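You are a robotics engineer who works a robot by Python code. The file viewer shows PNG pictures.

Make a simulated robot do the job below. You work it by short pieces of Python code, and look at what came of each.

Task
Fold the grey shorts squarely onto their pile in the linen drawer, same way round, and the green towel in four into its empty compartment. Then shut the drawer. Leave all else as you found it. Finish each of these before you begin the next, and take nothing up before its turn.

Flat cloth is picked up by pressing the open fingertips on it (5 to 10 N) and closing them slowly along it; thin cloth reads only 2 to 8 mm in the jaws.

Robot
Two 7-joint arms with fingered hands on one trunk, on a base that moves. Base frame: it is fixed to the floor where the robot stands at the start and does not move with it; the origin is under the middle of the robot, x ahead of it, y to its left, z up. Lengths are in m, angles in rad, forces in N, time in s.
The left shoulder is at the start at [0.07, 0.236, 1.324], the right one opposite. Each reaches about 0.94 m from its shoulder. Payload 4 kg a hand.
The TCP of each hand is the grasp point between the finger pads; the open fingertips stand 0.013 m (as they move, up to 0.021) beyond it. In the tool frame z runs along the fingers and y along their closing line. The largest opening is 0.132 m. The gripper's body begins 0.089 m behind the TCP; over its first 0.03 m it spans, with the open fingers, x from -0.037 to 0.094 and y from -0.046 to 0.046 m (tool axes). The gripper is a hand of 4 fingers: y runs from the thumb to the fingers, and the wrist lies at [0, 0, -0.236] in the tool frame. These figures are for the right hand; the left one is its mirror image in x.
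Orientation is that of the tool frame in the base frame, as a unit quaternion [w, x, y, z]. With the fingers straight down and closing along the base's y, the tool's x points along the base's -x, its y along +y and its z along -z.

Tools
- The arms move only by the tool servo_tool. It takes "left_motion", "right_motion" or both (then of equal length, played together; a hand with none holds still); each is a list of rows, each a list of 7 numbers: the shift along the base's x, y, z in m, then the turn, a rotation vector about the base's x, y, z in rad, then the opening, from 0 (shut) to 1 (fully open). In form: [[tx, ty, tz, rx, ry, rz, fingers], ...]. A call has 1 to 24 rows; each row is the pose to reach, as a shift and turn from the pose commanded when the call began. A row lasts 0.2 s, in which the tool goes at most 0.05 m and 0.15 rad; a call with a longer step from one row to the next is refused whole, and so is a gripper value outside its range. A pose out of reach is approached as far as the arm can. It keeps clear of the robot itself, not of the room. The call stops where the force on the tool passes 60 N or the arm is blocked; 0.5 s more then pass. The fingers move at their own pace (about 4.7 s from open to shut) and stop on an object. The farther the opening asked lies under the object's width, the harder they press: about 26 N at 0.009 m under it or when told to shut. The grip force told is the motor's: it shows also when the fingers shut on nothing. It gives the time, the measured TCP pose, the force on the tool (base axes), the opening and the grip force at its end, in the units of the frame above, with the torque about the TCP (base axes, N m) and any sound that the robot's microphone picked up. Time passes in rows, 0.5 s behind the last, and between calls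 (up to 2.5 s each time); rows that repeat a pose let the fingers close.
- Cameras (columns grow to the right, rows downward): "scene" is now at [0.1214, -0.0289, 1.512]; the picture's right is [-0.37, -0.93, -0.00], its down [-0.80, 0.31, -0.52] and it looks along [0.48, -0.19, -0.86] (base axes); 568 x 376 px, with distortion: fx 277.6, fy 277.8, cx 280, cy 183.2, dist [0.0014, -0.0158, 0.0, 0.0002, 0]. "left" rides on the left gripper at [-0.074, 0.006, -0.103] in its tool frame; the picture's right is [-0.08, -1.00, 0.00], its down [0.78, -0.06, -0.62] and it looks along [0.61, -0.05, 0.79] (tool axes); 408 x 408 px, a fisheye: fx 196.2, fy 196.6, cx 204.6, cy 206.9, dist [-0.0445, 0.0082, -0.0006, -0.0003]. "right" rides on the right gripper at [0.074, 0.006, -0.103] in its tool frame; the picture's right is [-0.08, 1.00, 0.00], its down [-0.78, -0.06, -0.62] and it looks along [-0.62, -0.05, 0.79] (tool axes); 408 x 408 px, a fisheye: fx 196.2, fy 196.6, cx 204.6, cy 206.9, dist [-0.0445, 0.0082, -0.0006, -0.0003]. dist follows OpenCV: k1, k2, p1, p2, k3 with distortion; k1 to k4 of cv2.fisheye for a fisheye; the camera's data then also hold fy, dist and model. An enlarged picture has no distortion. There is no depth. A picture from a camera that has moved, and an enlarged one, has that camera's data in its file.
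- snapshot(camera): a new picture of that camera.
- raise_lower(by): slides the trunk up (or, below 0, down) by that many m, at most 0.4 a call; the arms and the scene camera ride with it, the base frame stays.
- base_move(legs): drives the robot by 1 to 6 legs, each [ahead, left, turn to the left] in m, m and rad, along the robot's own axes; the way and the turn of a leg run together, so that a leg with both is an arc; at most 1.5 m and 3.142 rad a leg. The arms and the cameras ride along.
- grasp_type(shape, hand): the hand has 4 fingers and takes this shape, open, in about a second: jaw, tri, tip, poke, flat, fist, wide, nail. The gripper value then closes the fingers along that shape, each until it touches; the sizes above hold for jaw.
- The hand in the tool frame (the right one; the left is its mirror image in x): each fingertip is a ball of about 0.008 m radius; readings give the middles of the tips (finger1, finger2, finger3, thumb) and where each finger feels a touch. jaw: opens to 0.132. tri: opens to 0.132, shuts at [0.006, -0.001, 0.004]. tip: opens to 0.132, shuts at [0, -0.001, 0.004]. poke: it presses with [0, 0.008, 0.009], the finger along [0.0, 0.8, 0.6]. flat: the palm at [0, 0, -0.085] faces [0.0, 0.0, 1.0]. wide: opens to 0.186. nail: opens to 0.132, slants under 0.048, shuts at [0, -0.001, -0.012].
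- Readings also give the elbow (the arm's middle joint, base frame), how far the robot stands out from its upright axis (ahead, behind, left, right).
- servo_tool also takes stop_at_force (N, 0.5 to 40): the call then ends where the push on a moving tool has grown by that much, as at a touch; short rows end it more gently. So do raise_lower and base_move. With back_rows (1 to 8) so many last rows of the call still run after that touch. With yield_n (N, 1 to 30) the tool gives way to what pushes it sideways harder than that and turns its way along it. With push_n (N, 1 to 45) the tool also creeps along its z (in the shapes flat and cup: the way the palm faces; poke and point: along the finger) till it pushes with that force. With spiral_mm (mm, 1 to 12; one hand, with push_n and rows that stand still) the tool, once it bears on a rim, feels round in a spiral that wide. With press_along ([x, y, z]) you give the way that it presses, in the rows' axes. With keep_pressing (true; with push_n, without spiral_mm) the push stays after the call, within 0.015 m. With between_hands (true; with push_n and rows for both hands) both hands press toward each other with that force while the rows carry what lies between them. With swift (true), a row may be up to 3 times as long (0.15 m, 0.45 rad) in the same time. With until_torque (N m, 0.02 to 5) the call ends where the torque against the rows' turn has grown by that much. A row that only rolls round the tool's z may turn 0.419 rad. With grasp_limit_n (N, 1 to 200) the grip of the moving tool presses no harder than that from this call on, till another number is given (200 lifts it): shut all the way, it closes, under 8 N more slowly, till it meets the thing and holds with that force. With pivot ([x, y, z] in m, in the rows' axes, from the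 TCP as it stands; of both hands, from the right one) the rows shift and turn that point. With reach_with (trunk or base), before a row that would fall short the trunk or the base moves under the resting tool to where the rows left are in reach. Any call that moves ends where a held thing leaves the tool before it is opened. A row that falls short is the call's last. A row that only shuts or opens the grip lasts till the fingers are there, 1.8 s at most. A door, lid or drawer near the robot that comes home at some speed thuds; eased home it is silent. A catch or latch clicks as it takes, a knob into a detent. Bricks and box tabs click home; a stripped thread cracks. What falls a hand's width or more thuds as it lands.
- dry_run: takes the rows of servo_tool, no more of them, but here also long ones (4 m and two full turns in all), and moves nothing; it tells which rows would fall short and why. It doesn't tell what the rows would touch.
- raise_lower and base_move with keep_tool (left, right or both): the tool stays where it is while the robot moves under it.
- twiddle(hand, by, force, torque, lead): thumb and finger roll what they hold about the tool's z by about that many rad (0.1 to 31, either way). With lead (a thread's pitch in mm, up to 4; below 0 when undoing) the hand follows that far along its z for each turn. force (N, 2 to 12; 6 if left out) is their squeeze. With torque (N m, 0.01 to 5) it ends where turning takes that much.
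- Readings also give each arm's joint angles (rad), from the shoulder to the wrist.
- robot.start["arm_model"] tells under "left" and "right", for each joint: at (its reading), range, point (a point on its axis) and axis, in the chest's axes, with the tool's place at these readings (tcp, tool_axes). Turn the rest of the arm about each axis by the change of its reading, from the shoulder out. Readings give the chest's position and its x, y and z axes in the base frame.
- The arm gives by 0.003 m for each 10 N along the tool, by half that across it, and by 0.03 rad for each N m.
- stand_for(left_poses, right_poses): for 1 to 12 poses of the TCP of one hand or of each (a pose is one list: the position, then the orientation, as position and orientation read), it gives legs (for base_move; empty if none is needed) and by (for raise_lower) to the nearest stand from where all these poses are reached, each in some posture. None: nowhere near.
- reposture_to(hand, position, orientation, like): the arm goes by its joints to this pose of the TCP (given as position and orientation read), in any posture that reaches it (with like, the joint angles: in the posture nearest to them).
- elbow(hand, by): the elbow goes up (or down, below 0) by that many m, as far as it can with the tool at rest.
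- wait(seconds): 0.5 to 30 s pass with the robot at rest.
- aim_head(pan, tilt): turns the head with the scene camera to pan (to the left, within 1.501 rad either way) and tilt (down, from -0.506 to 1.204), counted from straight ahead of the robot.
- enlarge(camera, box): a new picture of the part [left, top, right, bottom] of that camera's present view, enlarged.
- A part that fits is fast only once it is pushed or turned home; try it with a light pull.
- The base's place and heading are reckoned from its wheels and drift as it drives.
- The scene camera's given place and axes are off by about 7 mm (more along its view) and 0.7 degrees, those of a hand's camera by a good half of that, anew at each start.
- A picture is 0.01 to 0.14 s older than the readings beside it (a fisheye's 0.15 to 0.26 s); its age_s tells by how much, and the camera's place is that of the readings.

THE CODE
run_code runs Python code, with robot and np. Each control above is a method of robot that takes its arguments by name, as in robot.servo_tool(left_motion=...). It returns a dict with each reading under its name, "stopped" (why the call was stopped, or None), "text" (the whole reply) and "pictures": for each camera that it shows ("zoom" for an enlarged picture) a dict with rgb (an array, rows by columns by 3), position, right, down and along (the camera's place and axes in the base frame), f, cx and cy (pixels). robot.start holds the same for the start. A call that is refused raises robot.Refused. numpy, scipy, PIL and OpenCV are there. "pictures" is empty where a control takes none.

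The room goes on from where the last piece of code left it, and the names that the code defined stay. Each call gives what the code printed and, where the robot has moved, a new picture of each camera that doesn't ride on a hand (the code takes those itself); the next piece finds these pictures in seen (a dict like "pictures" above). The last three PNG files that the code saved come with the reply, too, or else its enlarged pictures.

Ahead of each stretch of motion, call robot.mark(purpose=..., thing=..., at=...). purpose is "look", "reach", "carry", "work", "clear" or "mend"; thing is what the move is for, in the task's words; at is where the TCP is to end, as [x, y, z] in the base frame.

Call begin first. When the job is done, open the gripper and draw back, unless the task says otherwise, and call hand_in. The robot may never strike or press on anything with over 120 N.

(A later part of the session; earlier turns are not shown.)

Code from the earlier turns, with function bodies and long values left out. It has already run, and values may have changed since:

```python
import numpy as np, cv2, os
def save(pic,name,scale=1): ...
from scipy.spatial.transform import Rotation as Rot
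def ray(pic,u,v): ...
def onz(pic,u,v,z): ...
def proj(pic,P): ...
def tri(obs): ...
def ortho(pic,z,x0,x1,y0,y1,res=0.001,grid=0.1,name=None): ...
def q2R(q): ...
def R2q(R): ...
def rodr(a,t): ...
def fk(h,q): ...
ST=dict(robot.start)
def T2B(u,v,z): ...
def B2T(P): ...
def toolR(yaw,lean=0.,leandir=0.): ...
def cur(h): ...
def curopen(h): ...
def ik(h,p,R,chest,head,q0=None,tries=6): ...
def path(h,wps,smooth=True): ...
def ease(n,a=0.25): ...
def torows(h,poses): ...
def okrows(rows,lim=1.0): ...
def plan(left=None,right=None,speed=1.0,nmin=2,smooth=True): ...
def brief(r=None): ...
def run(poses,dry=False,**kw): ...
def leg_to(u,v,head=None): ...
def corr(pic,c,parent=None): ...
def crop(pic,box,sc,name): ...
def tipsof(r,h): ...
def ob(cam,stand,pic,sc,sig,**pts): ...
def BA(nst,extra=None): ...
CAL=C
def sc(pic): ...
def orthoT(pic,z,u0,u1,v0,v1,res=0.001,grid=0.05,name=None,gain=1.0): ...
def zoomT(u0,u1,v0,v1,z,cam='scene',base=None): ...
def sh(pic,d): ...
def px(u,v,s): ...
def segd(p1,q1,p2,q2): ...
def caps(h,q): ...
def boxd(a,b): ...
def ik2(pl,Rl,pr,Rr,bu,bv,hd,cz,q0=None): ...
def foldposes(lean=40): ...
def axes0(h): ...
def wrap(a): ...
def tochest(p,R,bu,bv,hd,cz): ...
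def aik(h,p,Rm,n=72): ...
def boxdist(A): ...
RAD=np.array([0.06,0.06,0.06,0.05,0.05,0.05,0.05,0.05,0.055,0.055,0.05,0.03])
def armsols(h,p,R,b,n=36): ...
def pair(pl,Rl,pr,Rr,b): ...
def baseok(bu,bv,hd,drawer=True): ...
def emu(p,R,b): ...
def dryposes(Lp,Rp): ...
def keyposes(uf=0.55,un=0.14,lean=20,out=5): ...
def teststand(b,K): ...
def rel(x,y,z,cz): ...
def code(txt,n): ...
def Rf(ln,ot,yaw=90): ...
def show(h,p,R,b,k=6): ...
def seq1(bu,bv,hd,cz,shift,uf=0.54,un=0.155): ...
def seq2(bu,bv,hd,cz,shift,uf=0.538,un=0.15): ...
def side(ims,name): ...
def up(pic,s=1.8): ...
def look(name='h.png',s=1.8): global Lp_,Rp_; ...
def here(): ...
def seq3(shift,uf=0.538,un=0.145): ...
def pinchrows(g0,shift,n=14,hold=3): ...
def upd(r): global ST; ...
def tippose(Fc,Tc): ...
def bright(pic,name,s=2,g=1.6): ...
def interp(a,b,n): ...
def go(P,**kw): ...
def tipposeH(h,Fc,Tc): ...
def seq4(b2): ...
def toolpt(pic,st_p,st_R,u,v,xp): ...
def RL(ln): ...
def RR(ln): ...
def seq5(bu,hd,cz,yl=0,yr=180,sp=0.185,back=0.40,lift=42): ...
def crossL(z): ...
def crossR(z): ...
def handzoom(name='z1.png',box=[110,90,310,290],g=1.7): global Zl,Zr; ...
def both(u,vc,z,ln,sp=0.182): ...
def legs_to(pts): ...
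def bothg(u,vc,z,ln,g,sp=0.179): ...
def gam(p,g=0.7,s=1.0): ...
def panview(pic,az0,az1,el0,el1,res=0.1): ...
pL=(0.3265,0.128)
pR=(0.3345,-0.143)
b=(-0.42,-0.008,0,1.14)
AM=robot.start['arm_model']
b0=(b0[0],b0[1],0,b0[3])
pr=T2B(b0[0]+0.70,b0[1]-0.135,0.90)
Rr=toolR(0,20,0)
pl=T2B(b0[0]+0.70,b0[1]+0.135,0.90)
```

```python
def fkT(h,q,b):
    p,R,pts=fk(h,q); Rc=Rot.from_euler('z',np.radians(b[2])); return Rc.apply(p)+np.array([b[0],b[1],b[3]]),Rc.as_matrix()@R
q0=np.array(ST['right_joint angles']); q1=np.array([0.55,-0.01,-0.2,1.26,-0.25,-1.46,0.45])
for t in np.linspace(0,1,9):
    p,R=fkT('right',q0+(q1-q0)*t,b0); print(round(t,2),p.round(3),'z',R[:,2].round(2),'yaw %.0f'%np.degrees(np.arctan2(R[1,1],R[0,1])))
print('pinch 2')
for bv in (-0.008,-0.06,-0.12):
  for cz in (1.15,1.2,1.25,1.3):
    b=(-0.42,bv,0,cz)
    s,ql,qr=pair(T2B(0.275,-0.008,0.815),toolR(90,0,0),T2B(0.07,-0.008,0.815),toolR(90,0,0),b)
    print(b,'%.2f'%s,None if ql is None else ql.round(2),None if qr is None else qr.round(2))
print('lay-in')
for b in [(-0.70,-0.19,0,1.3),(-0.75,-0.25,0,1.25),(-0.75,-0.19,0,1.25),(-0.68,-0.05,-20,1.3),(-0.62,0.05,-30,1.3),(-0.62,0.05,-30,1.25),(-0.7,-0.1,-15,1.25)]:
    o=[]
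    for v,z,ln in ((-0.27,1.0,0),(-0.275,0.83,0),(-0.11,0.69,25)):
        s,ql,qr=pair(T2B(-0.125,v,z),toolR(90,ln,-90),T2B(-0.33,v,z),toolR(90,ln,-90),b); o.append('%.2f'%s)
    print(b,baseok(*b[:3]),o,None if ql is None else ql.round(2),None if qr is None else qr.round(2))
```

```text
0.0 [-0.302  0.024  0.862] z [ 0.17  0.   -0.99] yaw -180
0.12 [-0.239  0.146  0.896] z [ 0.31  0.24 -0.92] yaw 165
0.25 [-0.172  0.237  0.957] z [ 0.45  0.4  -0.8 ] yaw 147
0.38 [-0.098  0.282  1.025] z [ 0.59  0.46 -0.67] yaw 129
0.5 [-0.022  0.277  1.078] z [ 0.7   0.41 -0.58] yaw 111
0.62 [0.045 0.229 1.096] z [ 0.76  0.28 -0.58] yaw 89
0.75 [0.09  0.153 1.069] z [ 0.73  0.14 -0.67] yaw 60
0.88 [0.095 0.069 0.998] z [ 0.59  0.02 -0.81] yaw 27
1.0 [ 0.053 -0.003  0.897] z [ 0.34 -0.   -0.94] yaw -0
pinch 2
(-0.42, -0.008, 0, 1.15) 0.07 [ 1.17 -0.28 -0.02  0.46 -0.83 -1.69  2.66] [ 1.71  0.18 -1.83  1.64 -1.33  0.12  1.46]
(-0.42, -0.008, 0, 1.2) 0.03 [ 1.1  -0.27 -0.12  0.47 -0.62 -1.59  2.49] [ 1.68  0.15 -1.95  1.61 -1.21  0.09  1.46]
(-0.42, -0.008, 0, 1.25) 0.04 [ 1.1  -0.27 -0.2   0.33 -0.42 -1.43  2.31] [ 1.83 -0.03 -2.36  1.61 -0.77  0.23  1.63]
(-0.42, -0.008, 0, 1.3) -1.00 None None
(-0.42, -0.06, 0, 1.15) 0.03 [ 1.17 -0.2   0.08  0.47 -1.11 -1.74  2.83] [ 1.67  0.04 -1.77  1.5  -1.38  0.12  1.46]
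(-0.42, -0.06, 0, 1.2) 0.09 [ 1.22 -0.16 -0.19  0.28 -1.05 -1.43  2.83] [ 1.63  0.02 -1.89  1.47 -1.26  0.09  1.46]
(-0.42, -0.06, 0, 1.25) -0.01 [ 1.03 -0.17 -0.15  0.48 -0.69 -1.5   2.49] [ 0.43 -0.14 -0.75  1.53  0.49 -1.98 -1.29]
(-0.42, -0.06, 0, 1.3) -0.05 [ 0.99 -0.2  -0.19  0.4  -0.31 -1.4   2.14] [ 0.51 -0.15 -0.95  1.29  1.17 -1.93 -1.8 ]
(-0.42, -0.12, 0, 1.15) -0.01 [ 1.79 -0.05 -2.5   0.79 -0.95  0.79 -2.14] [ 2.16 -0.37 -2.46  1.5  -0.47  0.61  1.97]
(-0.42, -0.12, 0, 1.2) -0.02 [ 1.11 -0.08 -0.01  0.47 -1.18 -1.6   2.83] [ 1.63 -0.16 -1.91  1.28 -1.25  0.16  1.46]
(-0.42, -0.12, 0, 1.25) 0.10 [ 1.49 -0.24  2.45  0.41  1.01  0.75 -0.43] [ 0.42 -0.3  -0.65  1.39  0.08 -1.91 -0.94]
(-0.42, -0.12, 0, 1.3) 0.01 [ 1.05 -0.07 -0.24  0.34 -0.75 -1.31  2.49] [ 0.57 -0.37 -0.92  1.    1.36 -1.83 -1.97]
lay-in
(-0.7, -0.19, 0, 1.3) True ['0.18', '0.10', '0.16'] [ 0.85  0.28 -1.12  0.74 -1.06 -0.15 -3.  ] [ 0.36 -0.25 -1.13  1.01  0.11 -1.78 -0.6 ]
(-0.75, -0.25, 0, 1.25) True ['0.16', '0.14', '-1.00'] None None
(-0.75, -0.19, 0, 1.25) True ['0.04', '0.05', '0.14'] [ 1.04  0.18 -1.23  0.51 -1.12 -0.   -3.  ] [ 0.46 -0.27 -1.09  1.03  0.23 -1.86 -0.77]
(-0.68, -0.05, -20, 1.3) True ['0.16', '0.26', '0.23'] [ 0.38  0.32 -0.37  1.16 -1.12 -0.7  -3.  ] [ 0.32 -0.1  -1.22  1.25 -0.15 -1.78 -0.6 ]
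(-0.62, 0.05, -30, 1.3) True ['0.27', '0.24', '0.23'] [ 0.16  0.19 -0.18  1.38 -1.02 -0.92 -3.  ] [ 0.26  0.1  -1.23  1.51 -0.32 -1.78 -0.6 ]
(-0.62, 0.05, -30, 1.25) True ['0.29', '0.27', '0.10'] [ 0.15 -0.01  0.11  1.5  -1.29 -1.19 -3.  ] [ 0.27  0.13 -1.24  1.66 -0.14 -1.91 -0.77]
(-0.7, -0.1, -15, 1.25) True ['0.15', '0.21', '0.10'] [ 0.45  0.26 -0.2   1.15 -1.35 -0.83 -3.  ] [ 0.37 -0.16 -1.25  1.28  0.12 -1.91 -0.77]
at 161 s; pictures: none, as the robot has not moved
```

```python
import itertools
res=[]
for far,yl,yr,dv,cz in itertools.product(('left','right'),(90,-90),(90,-90),(-0.12,-0.06,0,0.06,0.12),(1.18,1.24,1.30)):
    b=(-0.42,-0.008,0,cz); v=-0.008+dv
    uf,un=0.255,0.06
    ul,ur=(uf,un) if far=='left' else (un,uf)
    s,ql,qr=pair(T2B(ul,v,0.815),toolR(yl,0,0),T2B(ur,v,0.815),toolR(yr,0,0),b)
    res.append((s,far,yl,yr,dv,cz,ql,qr))
res.sort(key=lambda x:-x[0])
for r in res[:22]: print('%.2f'%r[0],r[1:6],r[6].round(2),r[7].round(2))
```

```text
0.17 ('right', 90, -90, 0, 1.24) [ 1.88 -0.05 -2.38  1.66 -0.73  0.24 -1.46] [ 1.17 -0.22 -0.3   0.26 -0.95 -1.34  2.83]
0.17 ('left', 90, 90, 0, 1.18) [ 1.25 -0.24 -0.19  0.27 -1.15 -1.46  3.  ] [ 1.92  0.06 -2.2   1.72 -0.93  0.26  1.63]
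0.17 ('left', 90, -90, 0, 1.18) [ 1.25 -0.24 -0.19  0.27 -1.15 -1.46  3.  ] [ 1.74  0.15 -1.96  1.68 -1.2   0.13 -1.63]
0.16 ('right', -90, -90, 0, 1.24) [ 1.82 -0.   -2.29  1.64 -0.84  0.2   1.63] [ 1.17 -0.22 -0.3   0.26 -0.95 -1.34  2.83]
0.16 ('right', 90, -90, 0, 1.18) [ 1.74  0.14 -1.95  1.66 -1.2   0.13 -1.63] [ 1.22 -0.23 -0.15  0.31 -1.16 -1.5   3.  ]
0.16 ('right', -90, -90, 0, 1.18) [ 1.91  0.06 -2.19  1.71 -0.94  0.26  1.63] [ 1.22 -0.23 -0.15  0.31 -1.16 -1.5   3.  ]
0.12 ('left', 90, 90, 0.06, 1.24) [ 1.16 -0.12 -0.33  0.33 -1.2  -1.3   3.  ] [ 1.91 -0.23 -2.43  1.54 -0.64  0.35  1.8 ]
0.12 ('left', -90, 90, 0.06, 1.3) [ 1.06 -0.13 -0.34  0.33 -0.89 -1.26 -0.43] [ 0.4  -0.15 -0.83  1.41  0.73 -1.87 -1.46]
0.12 ('right', -90, -90, -0.06, 1.24) [ 1.9  -0.24 -2.42  1.53 -0.64  0.35  1.8 ] [ 1.14 -0.11 -0.31  0.34 -1.21 -1.32  3.  ]
0.12 ('left', 90, -90, 0.12, 1.3) [ 1.37 -0.13 -2.27  0.32 -1.11  0.54 -2.49] [ 0.4  -0.29 -0.77  1.29  0.41 -1.79  1.97]
0.11 ('left', 90, 90, 0.12, 1.3) [ 1.37 -0.13 -2.27  0.32 -1.11  0.54 -2.49] [ 0.4  -0.29 -0.75  1.29  0.34 -1.79 -1.11]
0.11 ('left', -90, 90, 0.12, 1.3) [ 1.11 -0.02 -0.49  0.29 -1.11 -1.1  -0.26] [ 0.4  -0.29 -0.75  1.29  0.34 -1.79 -1.11]
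0.11 ('left', -90, 90, 0, 1.24) [ 1.07 -0.23 -0.2   0.43 -0.84 -1.48 -0.43] [ 1.61  0.14 -1.99  1.59 -1.16  0.03  1.46]
0.11 ('left', -90, 90, 0, 1.18) [ 1.13 -0.26 -0.05  0.46 -1.06 -1.65 -0.26] [ 1.63  0.19 -1.81  1.65 -1.34  0.04  1.46]
0.11 ('right', -90, 90, -0.06, 1.3) [ 0.41 -0.16 -0.83  1.4   0.74 -1.87 -1.46] [ 1.04 -0.12 -0.33  0.35 -0.89 -1.28 -0.43]
0.11 ('right', 90, -90, -0.12, 1.3) [ 0.41 -0.3  -0.77  1.27  0.42 -1.78  1.97] [ 1.38 -0.11 -2.25  0.35 -1.1   0.52 -2.49]
0.11 ('right', -90, 90, -0.12, 1.3) [ 0.4  -0.3  -0.75  1.28  0.34 -1.78 -1.11] [ 1.1  -0.01 -0.48  0.3  -1.12 -1.1  -0.26]
0.11 ('right', -90, -90, -0.12, 1.3) [ 0.4  -0.3  -0.75  1.28  0.34 -1.78 -1.11] [ 1.38 -0.11 -2.25  0.35 -1.1   0.52 -2.49]
0.10 ('right', -90, 90, 0, 1.24) [ 1.61  0.13 -1.98  1.58 -1.17  0.03  1.46] [ 1.06 -0.23 -0.19  0.45 -0.85 -1.5  -0.43]
0.10 ('right', -90, 90, 0, 1.18) [ 1.62  0.18 -1.8   1.64 -1.35  0.04  1.46] [ 1.12 -0.25 -0.03  0.48 -1.07 -1.66 -0.26]
0.10 ('left', 90, -90, 0.06, 1.24) [ 1.16 -0.12 -0.33  0.33 -1.2  -1.3   3.  ] [ 1.81 -0.15 -2.29  1.51 -0.83  0.28 -1.46]
0.10 ('right', 90, -90, -0.06, 1.24) [ 1.81 -0.16 -2.28  1.5  -0.83  0.28 -1.46] [ 1.14 -0.11 -0.31  0.34 -1.21 -1.32  3.  ]
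at 161 s; pictures: none, as the robot has not moved
```

```python
def pair2(pl,Rl,pr,Rr,b):
    A=armsols('left',pl,Rl,b); B=armsols('right',pr,Rr,b)
    if A is None or B is None: return -1,None,None
    ka=(A[0][:,2]>-1.5)&(A[0][:,2]<1.0)&(np.abs(A[0][:,6])<2.8); kb=(B[0][:,2]<-1.2)&(np.abs(B[0][:,6])<2.8)
    if not ka.any() or not kb.any(): return -0.9,None,None
    A=[a[ka] for a in A]; B=[a[kb] for a in B]
    d=np.linalg.norm(A[2][:,None,:,None]-B[2][None,:,None,:],axis=-1)-RAD[:,None]-RAD[None,:]
    s=np.minimum(np.minimum(A[1][:,None],B[1][None,:]),6*d.min((2,3))); i,j=np.unravel_index(np.argmax(s),s.shape)
    return s[i,j],A[0][i],B[0][j]
def f1(u,dv,z,ln): return T2B(u-0.004,0.128+dv,z),toolR(0,ln,0),T2B(u+0.004,-0.143+dv,z),toolR(180,ln,0)
def f2(uc,v,z,ln,sp=0.19): return T2B(uc+sp/2,v,z),toolR(-90,ln,-90),T2B(uc-sp/2,v,z),toolR(90,ln,-90)
for bb in [(-0.07,0.38,-45),(-0.12,0.38,-45),(-0.17,0.38,-45),(-0.06,0.40,-37),(-0.12,0.40,-37),(-0.10,0.36,-53)]:
    print(bb,baseok(*bb))
    print('  pinch1',['%.2f'%pair2(*f1(0.33,0,0.812,0),(*bb,cz))[0] for cz in (1.2,1.25,1.3,1.35)])
    for ue,dv in ((0.05,0),(0.12,0),(0.12,0.06),(0.18,0.06),(0.18,0.12)):
        print('  ',ue,dv,'top',['%.2f'%pair2(*f1(ue+0.29,dv,1.09,20),(*bb,cz))[0] for cz in (1.35,1.45)],'end',['%.2f'%pair2(*f1(ue,dv,0.825,35),(*bb,cz))[0] for cz in (1.35,1.45)],'pinch2',['%.2f'%pair2(*f2(ue+0.13,dv-0.008,0.815,0),(*bb,cz))[0] for cz in (1.3,1.35,1.4,1.45)])
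```

```text
(-0.07, 0.38, -45) False
  pinch1 ['-0.90', '-0.90', '0.10', '0.11']
   0.05 0 top ['-0.90', '-0.90'] end ['-1.00', '0.02'] pinch2 ['0.15', '0.15', '0.15', '0.15']
   0.12 0 top ['-0.90', '-0.90'] end ['-1.00', '-0.90'] pinch2 ['0.15', '0.15', '0.15', '0.15']
   0.12 0.06 top ['-0.90', '-0.90'] end ['-1.00', '-0.90'] pinch2 ['0.15', '0.15', '0.15', '0.15']
   0.18 0.06 top ['-0.90', '-0.90'] end ['-1.00', '-0.90'] pinch2 ['0.15', '0.15', '0.15', '0.15']
   0.18 0.12 top ['-1.00', '-0.90'] end ['-1.00', '-0.35'] pinch2 ['0.13', '0.15', '0.15', '0.15']
(-0.12, 0.38, -45) False
  pinch1 ['-0.90', '-0.90', '-0.90', '-1.00']
   0.05 0 top ['-0.90', '-0.90'] end ['-1.00', '-0.90'] pinch2 ['0.15', '0.15', '0.15', '0.15']
   0.12 0 top ['-0.90', '-0.90'] end ['0.01', '0.27'] pinch2 ['0.15', '0.15', '0.15', '0.15']
   0.12 0.06 top ['-0.90', '-0.90'] end ['-1.00', '0.01'] pinch2 ['0.15', '0.15', '0.15', '0.15']
   0.18 0.06 top ['-0.90', '0.02'] end ['0.05', '0.29'] pinch2 ['0.15', '0.15', '0.15', '0.15']
   0.18 0.12 top ['0.00', '0.02'] end ['0.03', '-0.20'] pinch2 ['0.15', '0.15', '0.15', '0.15']
(-0.17, 0.38, -45) False
  pinch1 ['-1.00', '-1.00', '-1.00', '-1.00']
   0.05 0 top ['-0.90', '-0.90'] end ['-1.00', '-0.90'] pinch2 ['0.15', '0.15', '0.15', '0.15']
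   0.12 0 top ['-0.90', '-0.90'] end ['0.07', '0.32'] pinch2 ['0.15', '0.15', '0.15', '-1.00']
   0.12 0.06 top ['-0.90', '0.01'] end ['0.04', '0.28'] pinch2 ['0.15', '0.15', '0.15', '0.15']
   0.18 0.06 top ['-1.00', '-1.00'] end ['0.13', '0.36'] pinch2 ['0.15', '0.15', '0.15', '0.15']
   0.18 0.12 top ['-1.00', '-1.00'] end ['0.13', '0.01'] pinch2 ['0.15', '0.15', '0.15', '0.15']
(-0.06, 0.4, -37) False
  pinch1 ['-0.90', '-0.90', '0.13', '0.26']
   0.05 0 top ['-0.90', '-0.90'] end ['-0.90', '-0.90'] pinch2 ['0.05', '0.09', '0.08', '0.01']
   0.12 0 top ['-0.90', '-0.90'] end ['0.02', '-0.90'] pinch2 ['0.12', '0.12', '0.09', '-1.00']
   0.12 0.06 top ['-0.90', '-0.90'] end ['-1.00', '-0.90'] pinch2 ['0.15', '0.15', '0.15', '0.15']
   0.18 0.06 top ['-0.90', '-0.90'] end ['0.00', '0.03'] pinch2 ['0.15', '0.15', '0.15', '0.15']
   0.18 0.12 top ['-0.90', '-0.90'] end ['-1.00', '-0.22'] pinch2 ['0.15', '0.15', '0.15', '0.15']
(-0.12, 0.4, -37) False
  pinch1 ['-0.90', '0.03', '0.10', '-0.90']
   0.05 0 top ['-0.90', '-0.90'] end ['-0.90', '-0.90'] pinch2 ['0.11', '0.12', '0.09', '-1.00']
   0.12 0 top ['-0.90', '0.03'] end ['0.07', '-0.90'] pinch2 ['0.14', '0.13', '-1.00', '-1.00']
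   0.12 0.06 top ['-0.90', '-0.90'] end ['0.00', '0.03'] pinch2 ['0.15', '0.15', '0.15', '0.15']
   0.18 0.06 top ['-0.90', '0.07'] end ['0.09', '0.05'] pinch2 ['0.15', '0.15', '0.15', '-1.00']
   0.18 0.12 top ['-0.90', '0.04'] end ['0.05', '-0.01'] pinch2 ['0.15', '0.15', '0.15', '0.15']
(-0.1, 0.36, -53) False
  pinch1 ['-0.90', '-0.90', '-0.90', '-1.00']
   0.05 0 top ['-0.90', '-0.90'] end ['-1.00', '-0.90'] pinch2 ['0.14', '0.15', '0.15', '0.15']
   0.12 0 top ['-1.00', '-0.90'] end ['-1.00', '0.20'] pinch2 ['0.15', '0.15', '0.15', '0.15']
   0.12 0.06 top ['-1.00', '-1.00'] end ['-1.00', '-0.12'] pinch2 ['0.11', '0.15', '0.15', '0.15']
   0.18 0.06 top ['-1.00', '-1.00'] end ['-1.00', '0.23'] pinch2 ['0.14', '0.15', '0.15', '0.15']
   0.18 0.12 top ['-1.00', '-1.00'] end ['-1.00', '0.02'] pinch2 ['0.10', '0.15', '0.15', '0.15']
at 161 s; pictures: none, as the robot has not moved
```

```python
def f1(u,dv,z,ln,yl=0,yr=180): return T2B(u-0.004,0.128+dv,z),toolR(yl,ln,0),T2B(u+0.004,-0.143+dv,z),toolR(yr,ln,0)
def sq(r): return '%.2f %s %s'%(r[0],None if r[1] is None else r[1].round(1).tolist(),None if r[2] is None else r[2].round(1).tolist())
for bb in [(-0.08,0.39,-45),(-0.14,0.39,-45),(-0.12,0.41,-37)]:
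    print(bb,baseok(*bb))
    for cz in (1.25,1.33): print('  pinch1',cz,sq(pair(*f1(0.33,0,0.812,0,0,0),(*bb,cz))))
    for ue,dv in ((0.14,0.0),(0.16,0.05),(0.20,0.08)):
        print('  ',ue,dv,'top',sq(pair(*f1(ue+0.29,dv,1.09,20,0,0),(*bb,1.45))))
        print('  ',ue,dv,'end',sq(pair(*f1(ue,dv,0.825,35,0,0),(*bb,1.45))))
```

```text
(-0.08, 0.39, -45) True
  pinch1 1.25 0.31 [1.8, 0.3, -2.2, 1.8, -0.9, 0.0, -2.5] [1.5, -0.1, -2.2, 0.6, -1.1, 0.5, 1.6]
  pinch1 1.33 0.31 [1.5, 0.3, -2.1, 1.6, -1.0, -0.1, -2.7] [0.9, -0.1, -0.2, 0.5, -0.7, -1.4, 0.1]
   0.14 0.0 top 0.25 [1.9, 0.3, -2.2, 1.8, -1.2, -0.1, -2.5] [1.0, -0.1, -0.1, 0.7, -1.0, -1.3, 0.4]
   0.14 0.0 end 0.27 [0.4, 0.0, -1.6, 1.3, 0.0, -1.7, 2.3] [0.1, -0.1, 0.5, 1.3, -0.9, -1.0, -0.4]
   0.16 0.05 top 0.24 [2.0, 0.4, -2.3, 2.0, -1.1, -0.1, -2.5] [1.1, -0.1, -0.4, 0.6, -1.2, -1.1, 0.8]
   0.16 0.05 end 0.24 [0.4, 0.2, -1.7, 1.5, 0.1, -1.8, 2.3] [0.0, -0.1, 0.4, 1.4, -0.9, -1.0, -0.4]
   0.2 0.08 top 0.18 [1.9, 0.6, -2.2, 1.9, -1.2, -0.2, -2.7] [1.6, -0.2, -2.3, 0.7, -0.7, 0.5, 2.0]
   0.2 0.08 end 0.27 [0.5, 0.3, -1.7, 1.6, 0.1, -1.7, 2.3] [-0.0, -0.1, 0.2, 1.4, -0.7, -0.9, -0.3]
(-0.14, 0.39, -45) True
  pinch1 1.25 0.18 [1.7, 0.4, -2.3, 1.7, -0.9, 0.1, -2.7] [1.1, -0.2, -0.2, 0.4, -0.3, -1.5, -0.3]
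  pinch1 1.33 -1.00 None None
   0.14 0.0 top 0.14 [1.9, 0.4, -2.3, 1.7, -1.1, -0.1, -2.7] [1.2, -0.3, -0.0, 0.3, -0.3, -1.2, -0.3]
   0.14 0.0 end 0.31 [0.5, 0.0, -1.8, 1.3, 1.0, -1.7, 1.5] [0.2, -0.1, 0.4, 1.2, -0.8, -0.9, -0.4]
   0.16 0.05 top 0.08 [2.0, 0.5, -2.4, 1.8, -1.0, -0.1, -2.7] [1.2, -0.3, -0.1, 0.4, -0.4, -1.2, -0.1]
   0.16 0.05 end 0.31 [0.5, 0.3, -1.6, 1.6, -0.0, -1.7, 2.3] [0.1, -0.0, 0.1, 1.3, -0.7, -0.9, -0.3]
   0.2 0.08 top -1.00 None None
   0.2 0.08 end 0.31 [0.5, 0.3, -1.9, 1.5, 1.1, -1.7, 1.5] [0.1, -0.1, 0.0, 1.3, -0.6, -0.9, -0.3]
(-0.12, 0.41, -37) True
  pinch1 1.25 0.31 [1.7, 0.1, -2.2, 1.5, -0.9, 0.2, -2.7] [0.8, -0.1, -0.1, 0.9, 0.3, -1.7, -0.8]
  pinch1 1.33 0.31 [1.5, 0.1, -2.1, 1.3, -1.0, 0.0, -2.8] [0.8, -0.1, -0.1, 0.6, 0.1, -1.4, -0.6]
   0.14 0.0 top 0.29 [1.9, 0.1, -2.3, 1.5, -1.1, 0.0, -2.7] [0.9, -0.1, 0.1, 0.8, -0.6, -1.5, -0.1]
   0.14 0.0 end 0.31 [0.5, -0.1, -1.7, 1.2, 0.5, -1.6, 1.8] [0.1, -0.0, 0.6, 1.3, -0.9, -1.0, -0.4]
   0.16 0.05 top 0.22 [1.9, 0.2, -2.3, 1.7, -1.0, -0.0, -2.7] [0.9, -0.2, 0.0, 0.9, -0.5, -1.5, -0.1]
   0.16 0.05 end 0.31 [0.5, -0.0, -1.9, 1.2, 1.2, -1.7, 1.3] [0.0, -0.0, 0.4, 1.4, -0.9, -0.9, -0.3]
   0.2 0.08 top 0.27 [1.9, 0.4, -2.2, 1.7, -1.1, -0.1, -2.8] [1.2, -0.1, -0.3, 0.4, -0.8, -1.1, 0.4]
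   0.2 0.08 end 0.31 [0.5, 0.1, -1.9, 1.4, 1.1, -1.6, 1.3] [0.0, -0.0, 0.3, 1.4, -0.7, -0.9, -0.3]
at 161 s; pictures: none, as the robot has not moved
```

```python
def pairF(pl,Rl,pr,Rr,b,fl=(-1.5,1.0),fr=(-1.5,1.0)):
    A=armsols('left',pl,Rl,b,48); B=armsols('right',pr,Rr,b,48)
    if A is None or B is None: return -1,None,None,None
    ka=(A[0][:,2]>fl[0])&(A[0][:,2]<fl[1])&(np.abs(A[0][:,6])<2.8); kb=(B[0][:,2]>fr[0])&(B[0][:,2]<fr[1])&(np.abs(B[0][:,6])<2.8)
    if not ka.any() or not kb.any(): return -0.9,None,None,None
    A=[a[ka] for a in A]; B=[a[kb] for a in B]
    d=np.linalg.norm(A[2][:,None,:,None]-B[2][None,:,None,:],axis=-1)-RAD[:,None]-RAD[None,:]
    d[:,:,11,:]+=0.03; d[:,:,:,11]+=0.03
    dm=d.min((2,3)); s=np.minimum(np.minimum(A[1][:,None],B[1][None,:]),6*dm); i,j=np.unravel_index(np.argmax(s),s.shape)
    return s[i,j],A[0][i],B[0][j],(round(A[1][i],2),round(B[1][j],2),round(dm[i,j],3))
def f2a(uc,vc,z,al,ln=0,sp=0.19):
    d=np.array([np.cos(np.radians(al)),np.sin(np.radians(al))])*sp/2
    return T2B(uc+d[0],vc+d[1],z),toolR(al-90,ln,al-90),T2B(uc-d[0],vc-d[1],z),toolR(al+90,ln,al-90)
for al in (0,15,30):
    uc=0.02+0.14*np.cos(np.radians(al))+0.168*np.sin(np.radians(al))
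    for dv in (0,0.06,0.12):
        for cz in (1.2,1.27,1.33):
            b=(-0.42,-0.008,0,cz)
            r=pairF(*f2a(uc,dv-0.008,0.815,al),b); r2=pairF(*f2a(uc,dv-0.008,0.815,al),b,fr=(-2.6,-1.5))
            if max(r[0],r2[0])>0.05: print(al,'%.3f'%uc,dv,cz,'low',sq(r),r[3],'| high %.2f'%r2[0],r2[3])
```

```text
0 0.160 0 1.2 low -0.90 None None None | high 0.16 (np.float64(0.17), np.float64(0.25), np.float64(0.027))
0 0.160 0 1.27 low 0.06 [1.0, -0.2, -0.2, 0.4, -0.7, -1.4, -0.6] [0.3, -0.1, -0.5, 1.6, 0.0, -1.9, -1.1] (np.float64(0.16), np.float64(0.06), np.float64(0.016)) | high 0.10 (np.float64(0.16), np.float64(0.24), np.float64(0.016))
0 0.160 0.06 1.2 low -0.90 None None None | high 0.09 (np.float64(0.14), np.float64(0.19), np.float64(0.015))
0 0.160 0.06 1.27 low 0.09 [1.1, -0.1, -0.3, 0.4, -1.0, -1.4, -0.3] [0.4, -0.2, -0.6, 1.5, 0.2, -1.9, -1.1] (np.float64(0.28), np.float64(0.1), np.float64(0.015)) | high 0.09 (np.float64(0.28), np.float64(0.27), np.float64(0.015))
0 0.160 0.06 1.33 low 0.06 [1.0, -0.1, -0.3, 0.4, -0.6, -1.3, -0.7] [0.5, -0.2, -0.9, 1.2, 1.3, -1.8, -2.0] (np.float64(0.26), np.float64(0.15), np.float64(0.01)) | high 0.02 (np.float64(0.26), np.float64(0.06), np.float64(0.004))
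0 0.160 0.12 1.27 low 0.12 [1.2, -0.0, -0.7, 0.2, -1.3, -0.9, -0.1] [0.5, -0.3, -0.8, 1.3, 0.7, -1.9, -1.3] (np.float64(0.18), np.float64(0.12), np.float64(0.025)) | high 0.00 (np.float64(0.24), np.float64(0.05), np.float64(0.001))
0 0.160 0.12 1.33 low 0.10 [1.1, -0.0, -0.4, 0.3, -0.9, -1.1, -0.4] [0.4, -0.3, -0.7, 1.2, 0.1, -1.7, -1.0] (np.float64(0.25), np.float64(0.1), np.float64(0.018)) | high -0.04 (np.float64(0.25), np.float64(0.04), np.float64(-0.007))
15 0.199 0 1.2 low -0.90 None None None | high 0.17 (np.float64(0.17), np.float64(0.3), np.float64(0.043))
15 0.199 0.06 1.2 low -0.90 None None None | high 0.21 (np.float64(0.27), np.float64(0.23), np.float64(0.035))
15 0.199 0.06 1.27 low 0.13 [1.1, -0.1, -0.2, 0.3, -0.5, -1.4, -0.6] [0.4, -0.2, -0.5, 1.4, 0.1, -1.9, -1.3] (np.float64(0.26), np.float64(0.13), np.float64(0.032)) | high 0.17 (np.float64(0.26), np.float64(0.21), np.float64(0.029))
15 0.199 0.12 1.2 low 0.02 [0.9, -0.1, 0.0, 0.8, -0.6, -1.8, -0.7] [0.5, -0.3, -0.5, 1.4, -0.0, -2.0, -1.2] (np.float64(0.26), np.float64(0.02), np.float64(0.005)) | high 0.16 (np.float64(0.37), np.float64(0.23), np.float64(0.027))
15 0.199 0.12 1.27 low 0.11 [1.1, -0.0, -0.2, 0.4, -0.8, -1.4, -0.4] [0.5, -0.3, -0.7, 1.2, 0.5, -1.8, -1.6] (np.float64(0.32), np.float64(0.11), np.float64(0.027)) | high 0.12 (np.float64(0.32), np.float64(0.14), np.float64(0.02))
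30 0.225 0 1.2 low -0.90 None None None | high 0.18 (np.float64(0.18), np.float64(0.3), np.float64(0.055))
30 0.225 0.06 1.2 low -0.90 None None None | high 0.28 (np.float64(0.28), np.float64(0.38), np.float64(0.055))
30 0.225 0.06 1.27 low 0.16 [1.1, -0.2, -0.1, 0.2, -0.0, -1.4, -0.8] [0.5, -0.2, -0.4, 1.3, 0.1, -1.8, -1.7] (np.float64(0.2), np.float64(0.16), np.float64(0.032)) | high 0.19 (np.float64(0.2), np.float64(0.22), np.float64(0.032))
30 0.225 0.12 1.2 low 0.05 [1.0, -0.1, -0.1, 0.7, 0.0, -1.7, -1.0] [0.6, -0.3, -0.5, 1.3, 0.1, -2.0, -1.6] (np.float64(0.3), np.float64(0.05), np.float64(0.012)) | high 0.23 (np.float64(0.34), np.float64(0.23), np.float64(0.045))
30 0.225 0.12 1.27 low 0.10 [1.0, -0.1, -0.1, 0.5, -0.1, -1.5, -0.8] [0.6, -0.3, -0.6, 1.1, 0.4, -1.8, -1.9] (np.float64(0.33), np.float64(0.1), np.float64(0.021)) | high 0.22 (np.float64(0.34), np.float64(0.22), np.float64(0.04))
at 161 s; pictures: none, as the robot has not moved
```

```python
def colclear(bu,bv,hd):
    c,s=np.cos(np.radians(hd)),np.sin(np.radians(hd))
    P=np.array([(x,y) for x in np.linspace(-0.29,-0.078,6) for y in np.linspace(-0.125,0.125,11)])
    Q=np.stack([bu+c*P[:,0]-s*P[:,1],bv+s*P[:,0]+c*P[:,1]],1)
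    def bd(lo,hi): return np.linalg.norm(np.maximum(0,np.maximum(np.array(lo)-Q,Q-np.array(hi))),axis=1).min()
    return min(bd((-0.425,-0.317),(0,0.317)),bd((-0.476,-0.092),(0,0.092)),bd((0,-0.38),(0.72,1.12)))
print(colclear(-0.42,-0.008,0))
res=[]
for bu,bv,hd in [(-0.44,0.05,-10),(-0.45,0.12,-20),(-0.38,0.24,-15),(-0.39,0.22,-25),(-0.385,0.25,-35),(-0.37,0.32,-35),(-0.30,0.39,-45),(-0.2,0.38,-50),(-0.18,0.36,-60)]:
    for dv in (0,0.08):
        o=[]
        for cz in (1.25,1.32,1.40):
            r=pairF(*f2a(0.17,dv-0.008,0.815,0),(bu,bv,hd,cz)); o.append(r)
        r=max(o,key=lambda x:x[0])
        print((bu,bv,hd),'%.3f'%colclear(bu,bv,hd),dv,['%.2f'%x[0] for x in o],sq(r)[5:])
print('lay-in')
for b in [(-0.62,0.05,-30),(-0.55,0.15,-40),(-0.45,0.25,-55),(-0.35,0.33,-65),(-0.25,0.33,-75),(-0.2,0.36,-60)]:
  for cz in (1.25,1.33):
    o=[pairF(*f2a(-0.21,v,z,0,ln),(*b,cz)) for v,z,ln in ((-0.27,0.97,15),(-0.275,0.83,15),(-0.11,0.69,25))]
    print(b,cz,'%.3f'%colclear(*b),['%.2f'%x[0] for x in o],sq(o[1])[5:])
```

```text
0.02200000000000002
(-0.44, 0.05, -10) 0.036 0 ['0.07', '-1.00', '-1.00'] [1.0, -0.2, -0.1, 0.5, -0.5, -1.5, -0.7] [0.4, -0.2, -0.5, 1.5, -0.0, -1.9, -1.2]
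(-0.44, 0.05, -10) 0.036 0.08 ['0.11', '0.10', '-1.00'] [1.1, -0.0, -0.1, 0.5, -1.1, -1.4, -0.2] [0.5, -0.3, -0.7, 1.3, 0.4, -1.9, -1.3]
(-0.45, 0.12, -20) 0.056 0 ['0.12', '-1.00', '-1.00'] [1.0, -0.1, -0.1, 0.6, -0.4, -1.6, -0.7] [0.5, -0.3, -0.5, 1.4, -0.0, -1.9, -1.3]
(-0.45, 0.12, -20) 0.056 0.08 ['0.06', '0.08', '-1.00'] [0.8, 0.0, -0.0, 0.7, -0.5, -1.5, -0.7] [1.1, -0.3, -1.3, 0.6, -1.4, -0.6, 0.4]
(-0.38, 0.24, -15) 0.017 0 ['-1.00', '-1.00', '-1.00']  None None
(-0.38, 0.24, -15) 0.017 0.08 ['-0.90', '0.16', '-1.00'] [1.0, -0.2, -0.3, 0.3, -0.5, -1.3, -0.4] [0.2, -0.0, -0.5, 1.6, 0.3, -1.8, -1.6]
(-0.39, 0.22, -25) 0.006 0 ['0.04', '0.22', '-1.00'] [0.9, -0.2, -0.2, 0.4, -0.3, -1.4, -0.6] [0.3, -0.1, -0.5, 1.4, 0.1, -1.8, -1.6]
(-0.39, 0.22, -25) 0.006 0.08 ['0.05', '0.22', '0.26'] [0.8, -0.0, -0.2, 0.5, -0.4, -1.3, -0.6] [0.6, -0.1, -0.7, 0.9, -1.2, -1.3, -0.2]
(-0.385, 0.25, -35) 0.010 0 ['0.09', '0.18', '-1.00'] [0.8, -0.1, -0.1, 0.8, -0.2, -1.5, -0.7] [0.4, -0.2, -0.6, 1.3, 0.3, -1.7, -1.9]
(-0.385, 0.25, -35) 0.010 0.08 ['0.09', '0.12', '0.16'] [1.0, -0.2, 0.7, 0.4, 1.1, -0.8, -2.2] [0.7, -0.2, -0.9, 0.7, -1.2, -1.1, -0.2]
(-0.37, 0.32, -35) 0.036 0 ['0.08', '-1.00', '-1.00'] [0.9, -0.2, -0.2, 0.6, 0.4, -1.6, -1.1] [0.4, -0.2, -0.4, 1.5, -0.1, -1.9, -1.7]
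(-0.37, 0.32, -35) 0.036 0.08 ['0.07', '0.20', '0.26'] [0.8, -0.1, -0.1, 0.6, -0.1, -1.3, -0.7] [0.6, -0.1, -0.6, 0.9, -1.1, -1.3, -0.4]
(-0.3, 0.39, -45) 0.044 0 ['0.07', '0.25', '-1.00'] [0.8, -0.1, -0.1, 0.7, 0.1, -1.5, -0.7] [0.4, -0.2, -0.5, 1.3, 0.2, -1.8, -2.1]
(-0.3, 0.39, -45) 0.044 0.08 ['0.04', '0.22', '0.27'] [0.5, -0.1, -0.1, 0.9, 0.0, -1.5, -0.7] [0.5, -0.1, -0.5, 1.0, -1.1, -1.4, -0.7]
(-0.2, 0.38, -50) 0.042 0 ['-0.90', '0.17', '0.33'] [0.5, -0.1, -0.2, 1.0, -0.4, -1.5, -0.1] [0.2, -0.1, -0.5, 1.4, 0.1, -1.6, -2.1]
(-0.2, 0.38, -50) 0.042 0.08 ['-0.90', '0.15', '0.33'] [0.2, -0.0, -0.2, 1.4, 0.1, -1.6, -0.6] [0.1, -0.1, -0.8, 1.5, 0.7, -1.6, -2.4]
(-0.18, 0.36, -60) 0.048 0 ['-0.90', '0.18', '0.28'] [0.3, -0.0, -0.1, 1.3, 0.3, -1.6, -0.7] [0.2, -0.1, -0.6, 1.4, -0.0, -1.6, -2.0]
(-0.18, 0.36, -60) 0.048 0.08 ['-0.90', '0.14', '0.31'] [0.0, 0.0, -0.1, 1.6, 0.2, -1.6, -0.7] [0.1, -0.1, -0.8, 1.5, 0.2, -1.6, -2.0]
lay-in
(-0.62, 0.05, -30) 1.25 0.182 ['-0.90', '-0.90', '0.12']  None None
(-0.62, 0.05, -30) 1.33 0.182 ['-0.90', '0.13', '0.31'] [0.4, -0.3, -0.2, 1.2, -0.3, -1.5, -0.4] [0.1, 0.2, -0.7, 1.9, 0.0, -1.9, -1.5]
(-0.55, 0.15, -40) 1.25 0.104 ['-0.90', '-0.90', '0.18']  None None
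(-0.55, 0.15, -40) 1.33 0.104 ['-0.90', '0.21', '0.32'] [0.6, -0.2, -0.3, 1.1, -0.8, -1.4, 0.3] [0.1, 0.3, -0.6, 1.9, 0.2, -1.8, -1.9]
(-0.45, 0.25, -55) 1.25 0.039 ['-0.90', '0.09', '0.23'] [0.6, -0.3, -0.5, 1.2, 1.1, -1.6, -1.1] [0.2, 0.2, -0.4, 1.9, 0.1, -1.9, -2.2]
(-0.45, 0.25, -55) 1.33 0.039 ['-0.90', '0.31', '0.33'] [0.7, -0.1, -0.5, 1.0, -1.0, -1.3, 0.8] [0.1, 0.2, -0.4, 1.8, 0.1, -1.7, -2.2]
(-0.35, 0.33, -65) 1.25 0.058 ['-0.90', '0.18', '0.33'] [0.7, -0.2, -0.3, 1.1, -0.9, -1.5, 0.8] [0.3, 0.1, -0.2, 1.8, -0.1, -1.8, -2.5]
(-0.35, 0.33, -65) 1.33 0.058 ['0.02', '0.33', '0.33'] [0.9, -0.1, -0.8, 0.8, -1.0, -1.0, 1.2] [0.2, 0.1, -0.3, 1.6, 0.3, -1.6, -2.7]
(-0.25, 0.33, -75) 1.25 0.056 ['0.00', '0.20', '0.33'] [0.5, -0.2, -0.6, 1.3, 0.5, -1.7, -0.2] [0.3, 0.1, -0.2, 1.8, 0.0, -1.8, -2.7]
(-0.25, 0.33, -75) 1.33 0.056 ['0.04', '0.33', '0.33'] [0.7, -0.1, -0.6, 1.1, -0.9, -1.3, 1.2] [0.2, 0.1, -0.2, 1.7, 0.0, -1.6, -2.7]
(-0.2, 0.36, -60) 1.25 0.048 ['-1.00', '-1.00', '0.33']  None None
(-0.2, 0.36, -60) 1.33 0.048 ['-1.00', '-1.00', '0.33']  None None
at 161 s; pictures: none, as the robot has not moved
```

```python
b0=here(); b0=(b0[0],b0[1],0,b0[3]); B1=(-0.42,-0.008,0)
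wl=[(T2B(b0[0]+0.72,b0[1]+0.136,0.885),toolR(0,20,0),0.46)]
wr=[(T2B(b0[0]+0.535,b0[1]-0.135,0.875),toolR(90,15,0),0.40),(T2B(b0[0]+0.72,b0[1]-0.135,0.885),toolR(0,20,0),0.46)]
P=plan(left=wl,right=wr); n=len(P['left']); print(n)
idx=np.linspace(0,n-1,14).round().astype(int)
for cz in (1.14,1.17):
    ext=lambda p:[emu(T2B(0.30,p[1],0.885),toolR(0,20,0),(*B1,1.25)),emu(T2B(0.30,p[1],0.885),toolR(0,20,0),(*B1,cz)),emu(T2B(p[0]-0.01,p[1],0.85),toolR(0,8,0),(*B1,cz)),emu(T2B(*p,0.825),toolR(0,0,0),(*B1,cz)),emu(T2B(*p,0.803),toolR(0,0,0),(*B1,cz))]
    print(cz,dryposes([P['left'][i][:2] for i in idx]+ext(pL),[P['right'][i][:2] for i in idx]+ext(pR)))
```

```text
27
1.14 right hand would fall short: row 14, 15, 16, 17, 18, 19 (row 14: joint 3, 7 at its end (1 is at the shoulder); short by 0.003 m and 0.454 rad; another posture of the arm reaches the last pose; with reach_with the robot looks for a place from which the rows are in reach)
1.17 right hand would fall short: row 14, 15, 16, 17, 18, 19 (row 14: joint 3, 7 at its end (1 is at the shoulder); short by 0.003 m and 0.454 rad; another posture of the arm reaches the last pose; with reach_with the robot looks for a place from which the rows are in reach)
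at 161 s; pictures: scene
```

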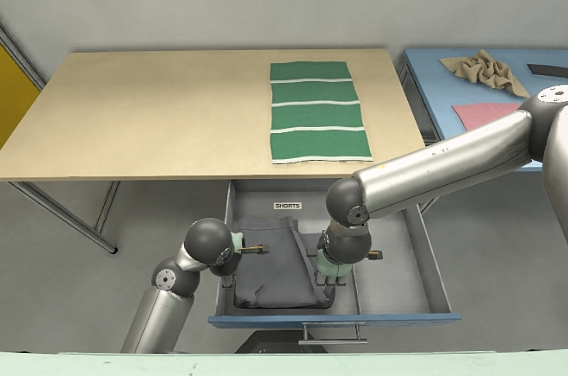

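```python
robot.mark(purpose='reach',thing='green towel',at=T2B(*pR,0.81).tolist())
r=upd(robot.elbow(hand='right',by=-0.26)); brief(r)
P=plan(left=wl,right=wr); n=len(P['left']); idx=np.linspace(0,n-1,14).round().astype(int)
cz=1.15
print(cz,dryposes([P['left'][i][:2] for i in idx]+ext(pL),[P['right'][i][:2] for i in idx]+ext(pR)))
```

```text
t 162.3 stopped: None base [-0.0594, 0.0129, -0.139] chest z 1.3481
  left T [-0.3003  0.2511  0.8598] F [-0.1, -0.3, -0.1] w 0.0445 gf 0.1 q [-0.318, 0.077, -0.305, 2.224, -0.424, -1.751, 0.73] elb [-0.66  0.39  1.01]
  right T [-0.3002  0.0198  0.8607] F [0.1, -0.3, 0.1] w 0.0448 gf 0.1 q [1.133, 0.546, -1.756, 2.161, -1.442, -0.719, 0.038] elb [-0.3  -0.26  1.21]
  > right hand out of reach, approached as far as the arm can: row 1
1.15 right hand would fall short: row 14, 15, 16, 17, 18, 19 (row 14: joint 3, 7 at its end (1 is at the shoulder); short by 0.003 m and 0.454 rad; another posture of the arm reaches the last pose; with reach_with the robot looks for a place from which the rows are in reach)
at 162 s; pictures: scene
```

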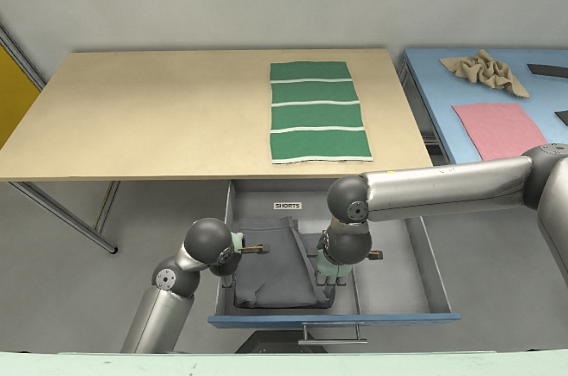

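```python
wl=[(T2B(b0[0]+0.71,b0[1]+0.136,0.885),toolR(0,20,0),0.46)]
wr=[(T2B(b0[0]+0.53,b0[1]-0.128,0.873),toolR(108,15,0),0.40),(T2B(b0[0]+0.71,b0[1]-0.135,0.885),toolR(36,20,0),0.46)]
P=plan(left=wl,right=wr)
d=run(P,dry=True)
show('right',wr[-1][0],wr[-1][1],b0,10)
```

```text
22 rows; dry: every row is in reach
left fingertips at the last pose, as now bent (base frame): [[0.69, 0.021, 0.891], [0.694, 0.044, 0.89], [0.697, 0.066, 0.89], [0.635, 0.052, 0.87]]
right fingertips at the last pose, as now bent (base frame): [[0.642, -0.185, 0.883], [0.653, -0.205, 0.887], [0.662, -0.225, 0.893], [0.599, -0.235, 0.871]]
   right [ 0.56 -0.05 -0.21  1.19  0.04 -1.41 -0.45] score 0.35 elbow [ 0.28 -0.21 -0.28]
   right [ 0.57 -0.1  -0.2   1.17  0.3  -1.4  -0.7 ] score 0.30 elbow [ 0.28 -0.19 -0.27]
   right [ 0.59  0.01 -0.22  1.17 -0.36 -1.39 -0.06] score 0.41 elbow [ 0.29 -0.23 -0.27]
   right [ 0.6  -0.18 -0.15  1.11  0.66 -1.34 -1.09] score 0.22 elbow [ 0.28 -0.16 -0.26]
   right [ 0.66  0.08 -0.28  1.1  -0.71 -1.33  0.32] score 0.48 elbow [ 0.3  -0.25 -0.25]
   right [ 0.74  0.13 -0.39  1.04 -0.91 -1.24  0.57] score 0.53 elbow [ 0.32 -0.27 -0.24]
   right [ 0.83  0.2  -0.58  0.99 -1.05 -1.09  0.83] score 0.41 elbow [ 0.34 -0.28 -0.21]
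   right [ 1.05  0.3  -1.07  0.96 -1.12 -0.73  1.21] score 0.34 elbow [ 0.37 -0.31 -0.15]
   right [ 1.34  0.31 -1.71  1.01 -1.   -0.3   1.6 ] score 0.47 elbow [ 0.4  -0.31 -0.08]
   right [ 1.65  0.14 -2.46  1.12 -0.62  0.09  2.11] score 0.11 elbow [ 0.41 -0.26  0.  ]
at 162 s; pictures: scene
```

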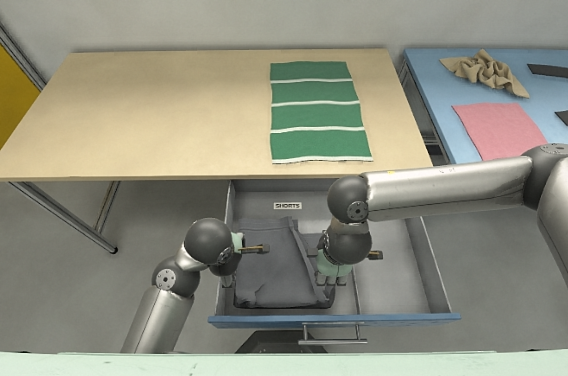

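```python
r=go(P); brief(r)
dz=(ST['chest position'][2]-0.262)-ST['right_elbow'][2]
print(dz)
if not r['stopped'] and dz<-0.04:
    r=upd(robot.elbow(hand='right',by=float(dz))); brief(r)
```

```text
t 167.4 stopped: None base [-0.0594, 0.0129, -0.139] chest z 1.3488
  left T [0.0641 0.2722 0.8842] F [-0.1, -0.2, -0.4] w 0.0593 gf 0.0 q [0.571, 0.007, -0.216, 1.21, -0.319, -1.412, 0.527] elb [-0.36  0.37  1.07]
  right T [0.0643 0.0018 0.8837] F [0.1, 0.0, 0.6] w 0.0593 gf 0.1 q [1.196, 0.318, -1.391, 1.0, -1.087, -0.51, 1.424] elb [-0.26 -0.18  1.23]
  > left joints allow a turn about the tool's z of: [5.76, -2.618]
  > right joints allow a turn about the tool's z of: [4.189, -5.061]
-0.1432
t 169.7 stopped: None base [-0.0595, 0.0129, -0.139] chest z 1.3491
  left T [0.0643 0.272  0.8839] F [-0.1, -0.2, 0.0] w 0.0593 gf 0.0 q [0.572, 0.007, -0.218, 1.206, -0.318, -1.41, 0.527] elb [-0.36  0.37  1.07]
  right T [0.0639 0.0019 0.8837] F [0.2, 0.2, 0.6] w 0.0593 gf 0.1 q [0.651, 0.066, -0.279, 1.127, -0.703, -1.34, 0.307] elb [-0.35 -0.12  1.09]
at 170 s; pictures: scene
```

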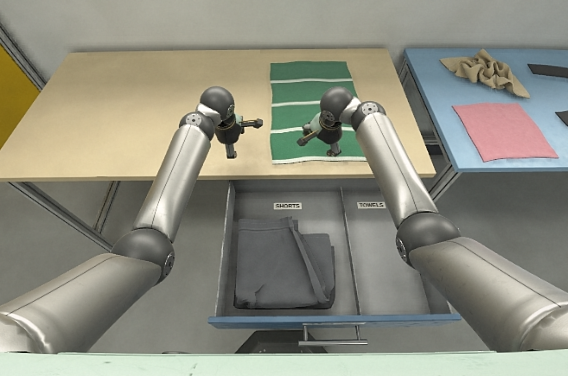

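```python
Z=zoomT(-0.48,0.02,-0.33,0.33,0.70)
orthoT(Z,0.70,-0.50,0.05,-0.35,0.35,0.0008,0.05,'b.png',gain=1.2)
lg=leg_to(-0.423,-0.008); print(lg)
r=upd(robot.base_move(legs=[lg])); brief(r); print(here())
look()
```

```text
[0.2237064639262614, -0.14428527401605432, -0.0006263401595463514]
t 172.3 stopped: None base [0.138, -0.161, -0.147] chest z 1.3489
  left T [0.2869 0.1285 0.8846] F [0.0, 0.0, -0.5] w 0.0593 gf 0.1 q [0.572, 0.007, -0.218, 1.21, -0.318, -1.412, 0.527] elb [-0.14  0.22  1.07]
  right T [ 0.2861 -0.1418  0.8841] F [-0.1, -0.2, 0.4] w 0.0593 gf 0.1 q [0.654, 0.065, -0.281, 1.124, -0.705, -1.346, 0.309] elb [-0.12 -0.26  1.09]
(np.float64(-0.4269714892953892), np.float64(-0.008505723301247674), np.float64(-0.42247958842310085), 1.3489)
at 172 s; pictures: scene, b.png, h.png
```

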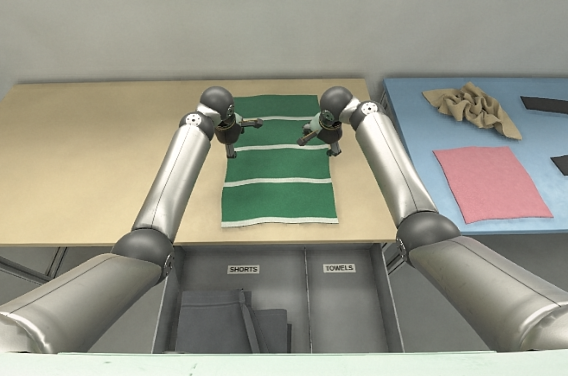

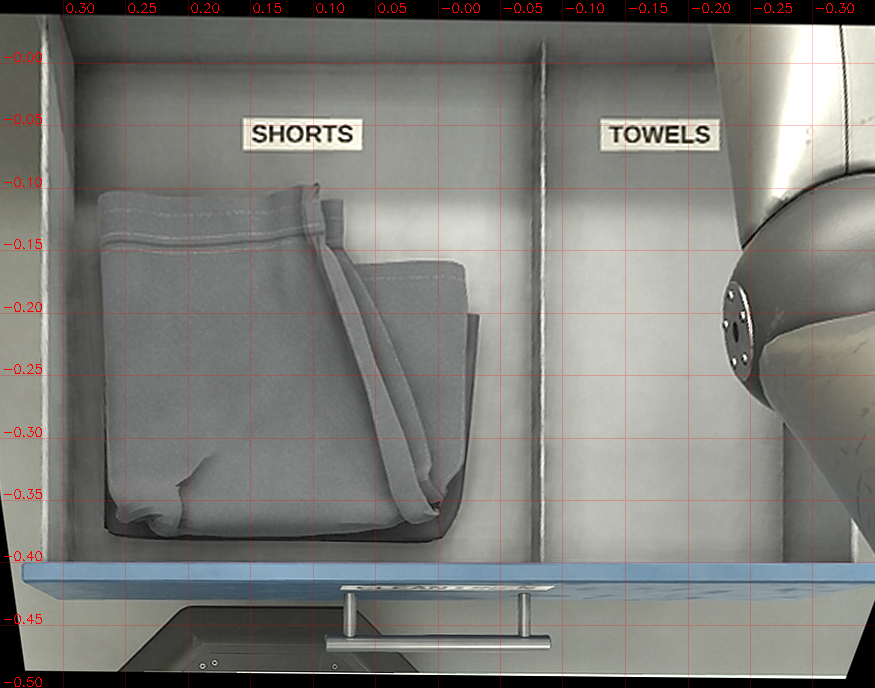

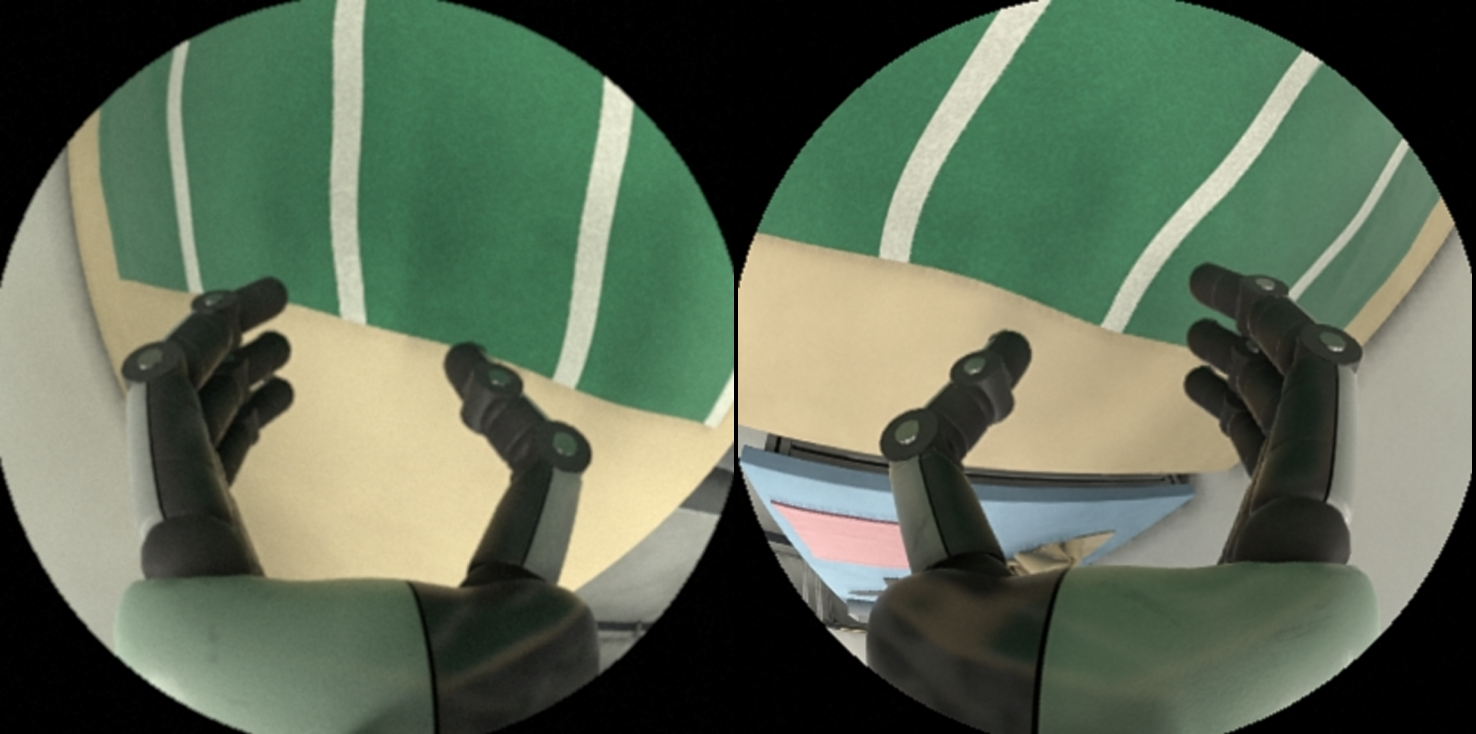

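```python
side([orthoT(Lp_,0.803,0.0,0.66,-0.02,0.24,0.0008,0.05),orthoT(Rp_,0.803,0.0,0.66,-0.26,0.0,0.0008,0.05)],'a.png')
Pn=corr(robot.snapshot(camera='scene')['pictures']['scene'],CAL['scene'])
Z=zoomT(-0.02,0.68,-0.25,0.25,0.80); orthoT(Z,0.803,0.0,0.66,-0.26,0.24,0.0008,0.05,'b.png')
hb=here()
for cz in (1.10,1.13,1.16):
    B=(hb[0],hb[1],hb[2],cz)
    def ext(p,h): return [emu(*cur(h),B),emu(T2B(p[0]-0.01,p[1],0.85),toolR(0,8,0),B),emu(T2B(*p,0.825),toolR(0,0,0),B),emu(T2B(*p,0.803),toolR(0,0,0),B)]
    print(cz,dryposes(ext(pL,'left'),ext(pR,'right')))
```

```text
1.1 every row is in reach
1.13 every row is in reach
1.16 every row is in reach
at 172 s; pictures: scene, a.png, b.png
```

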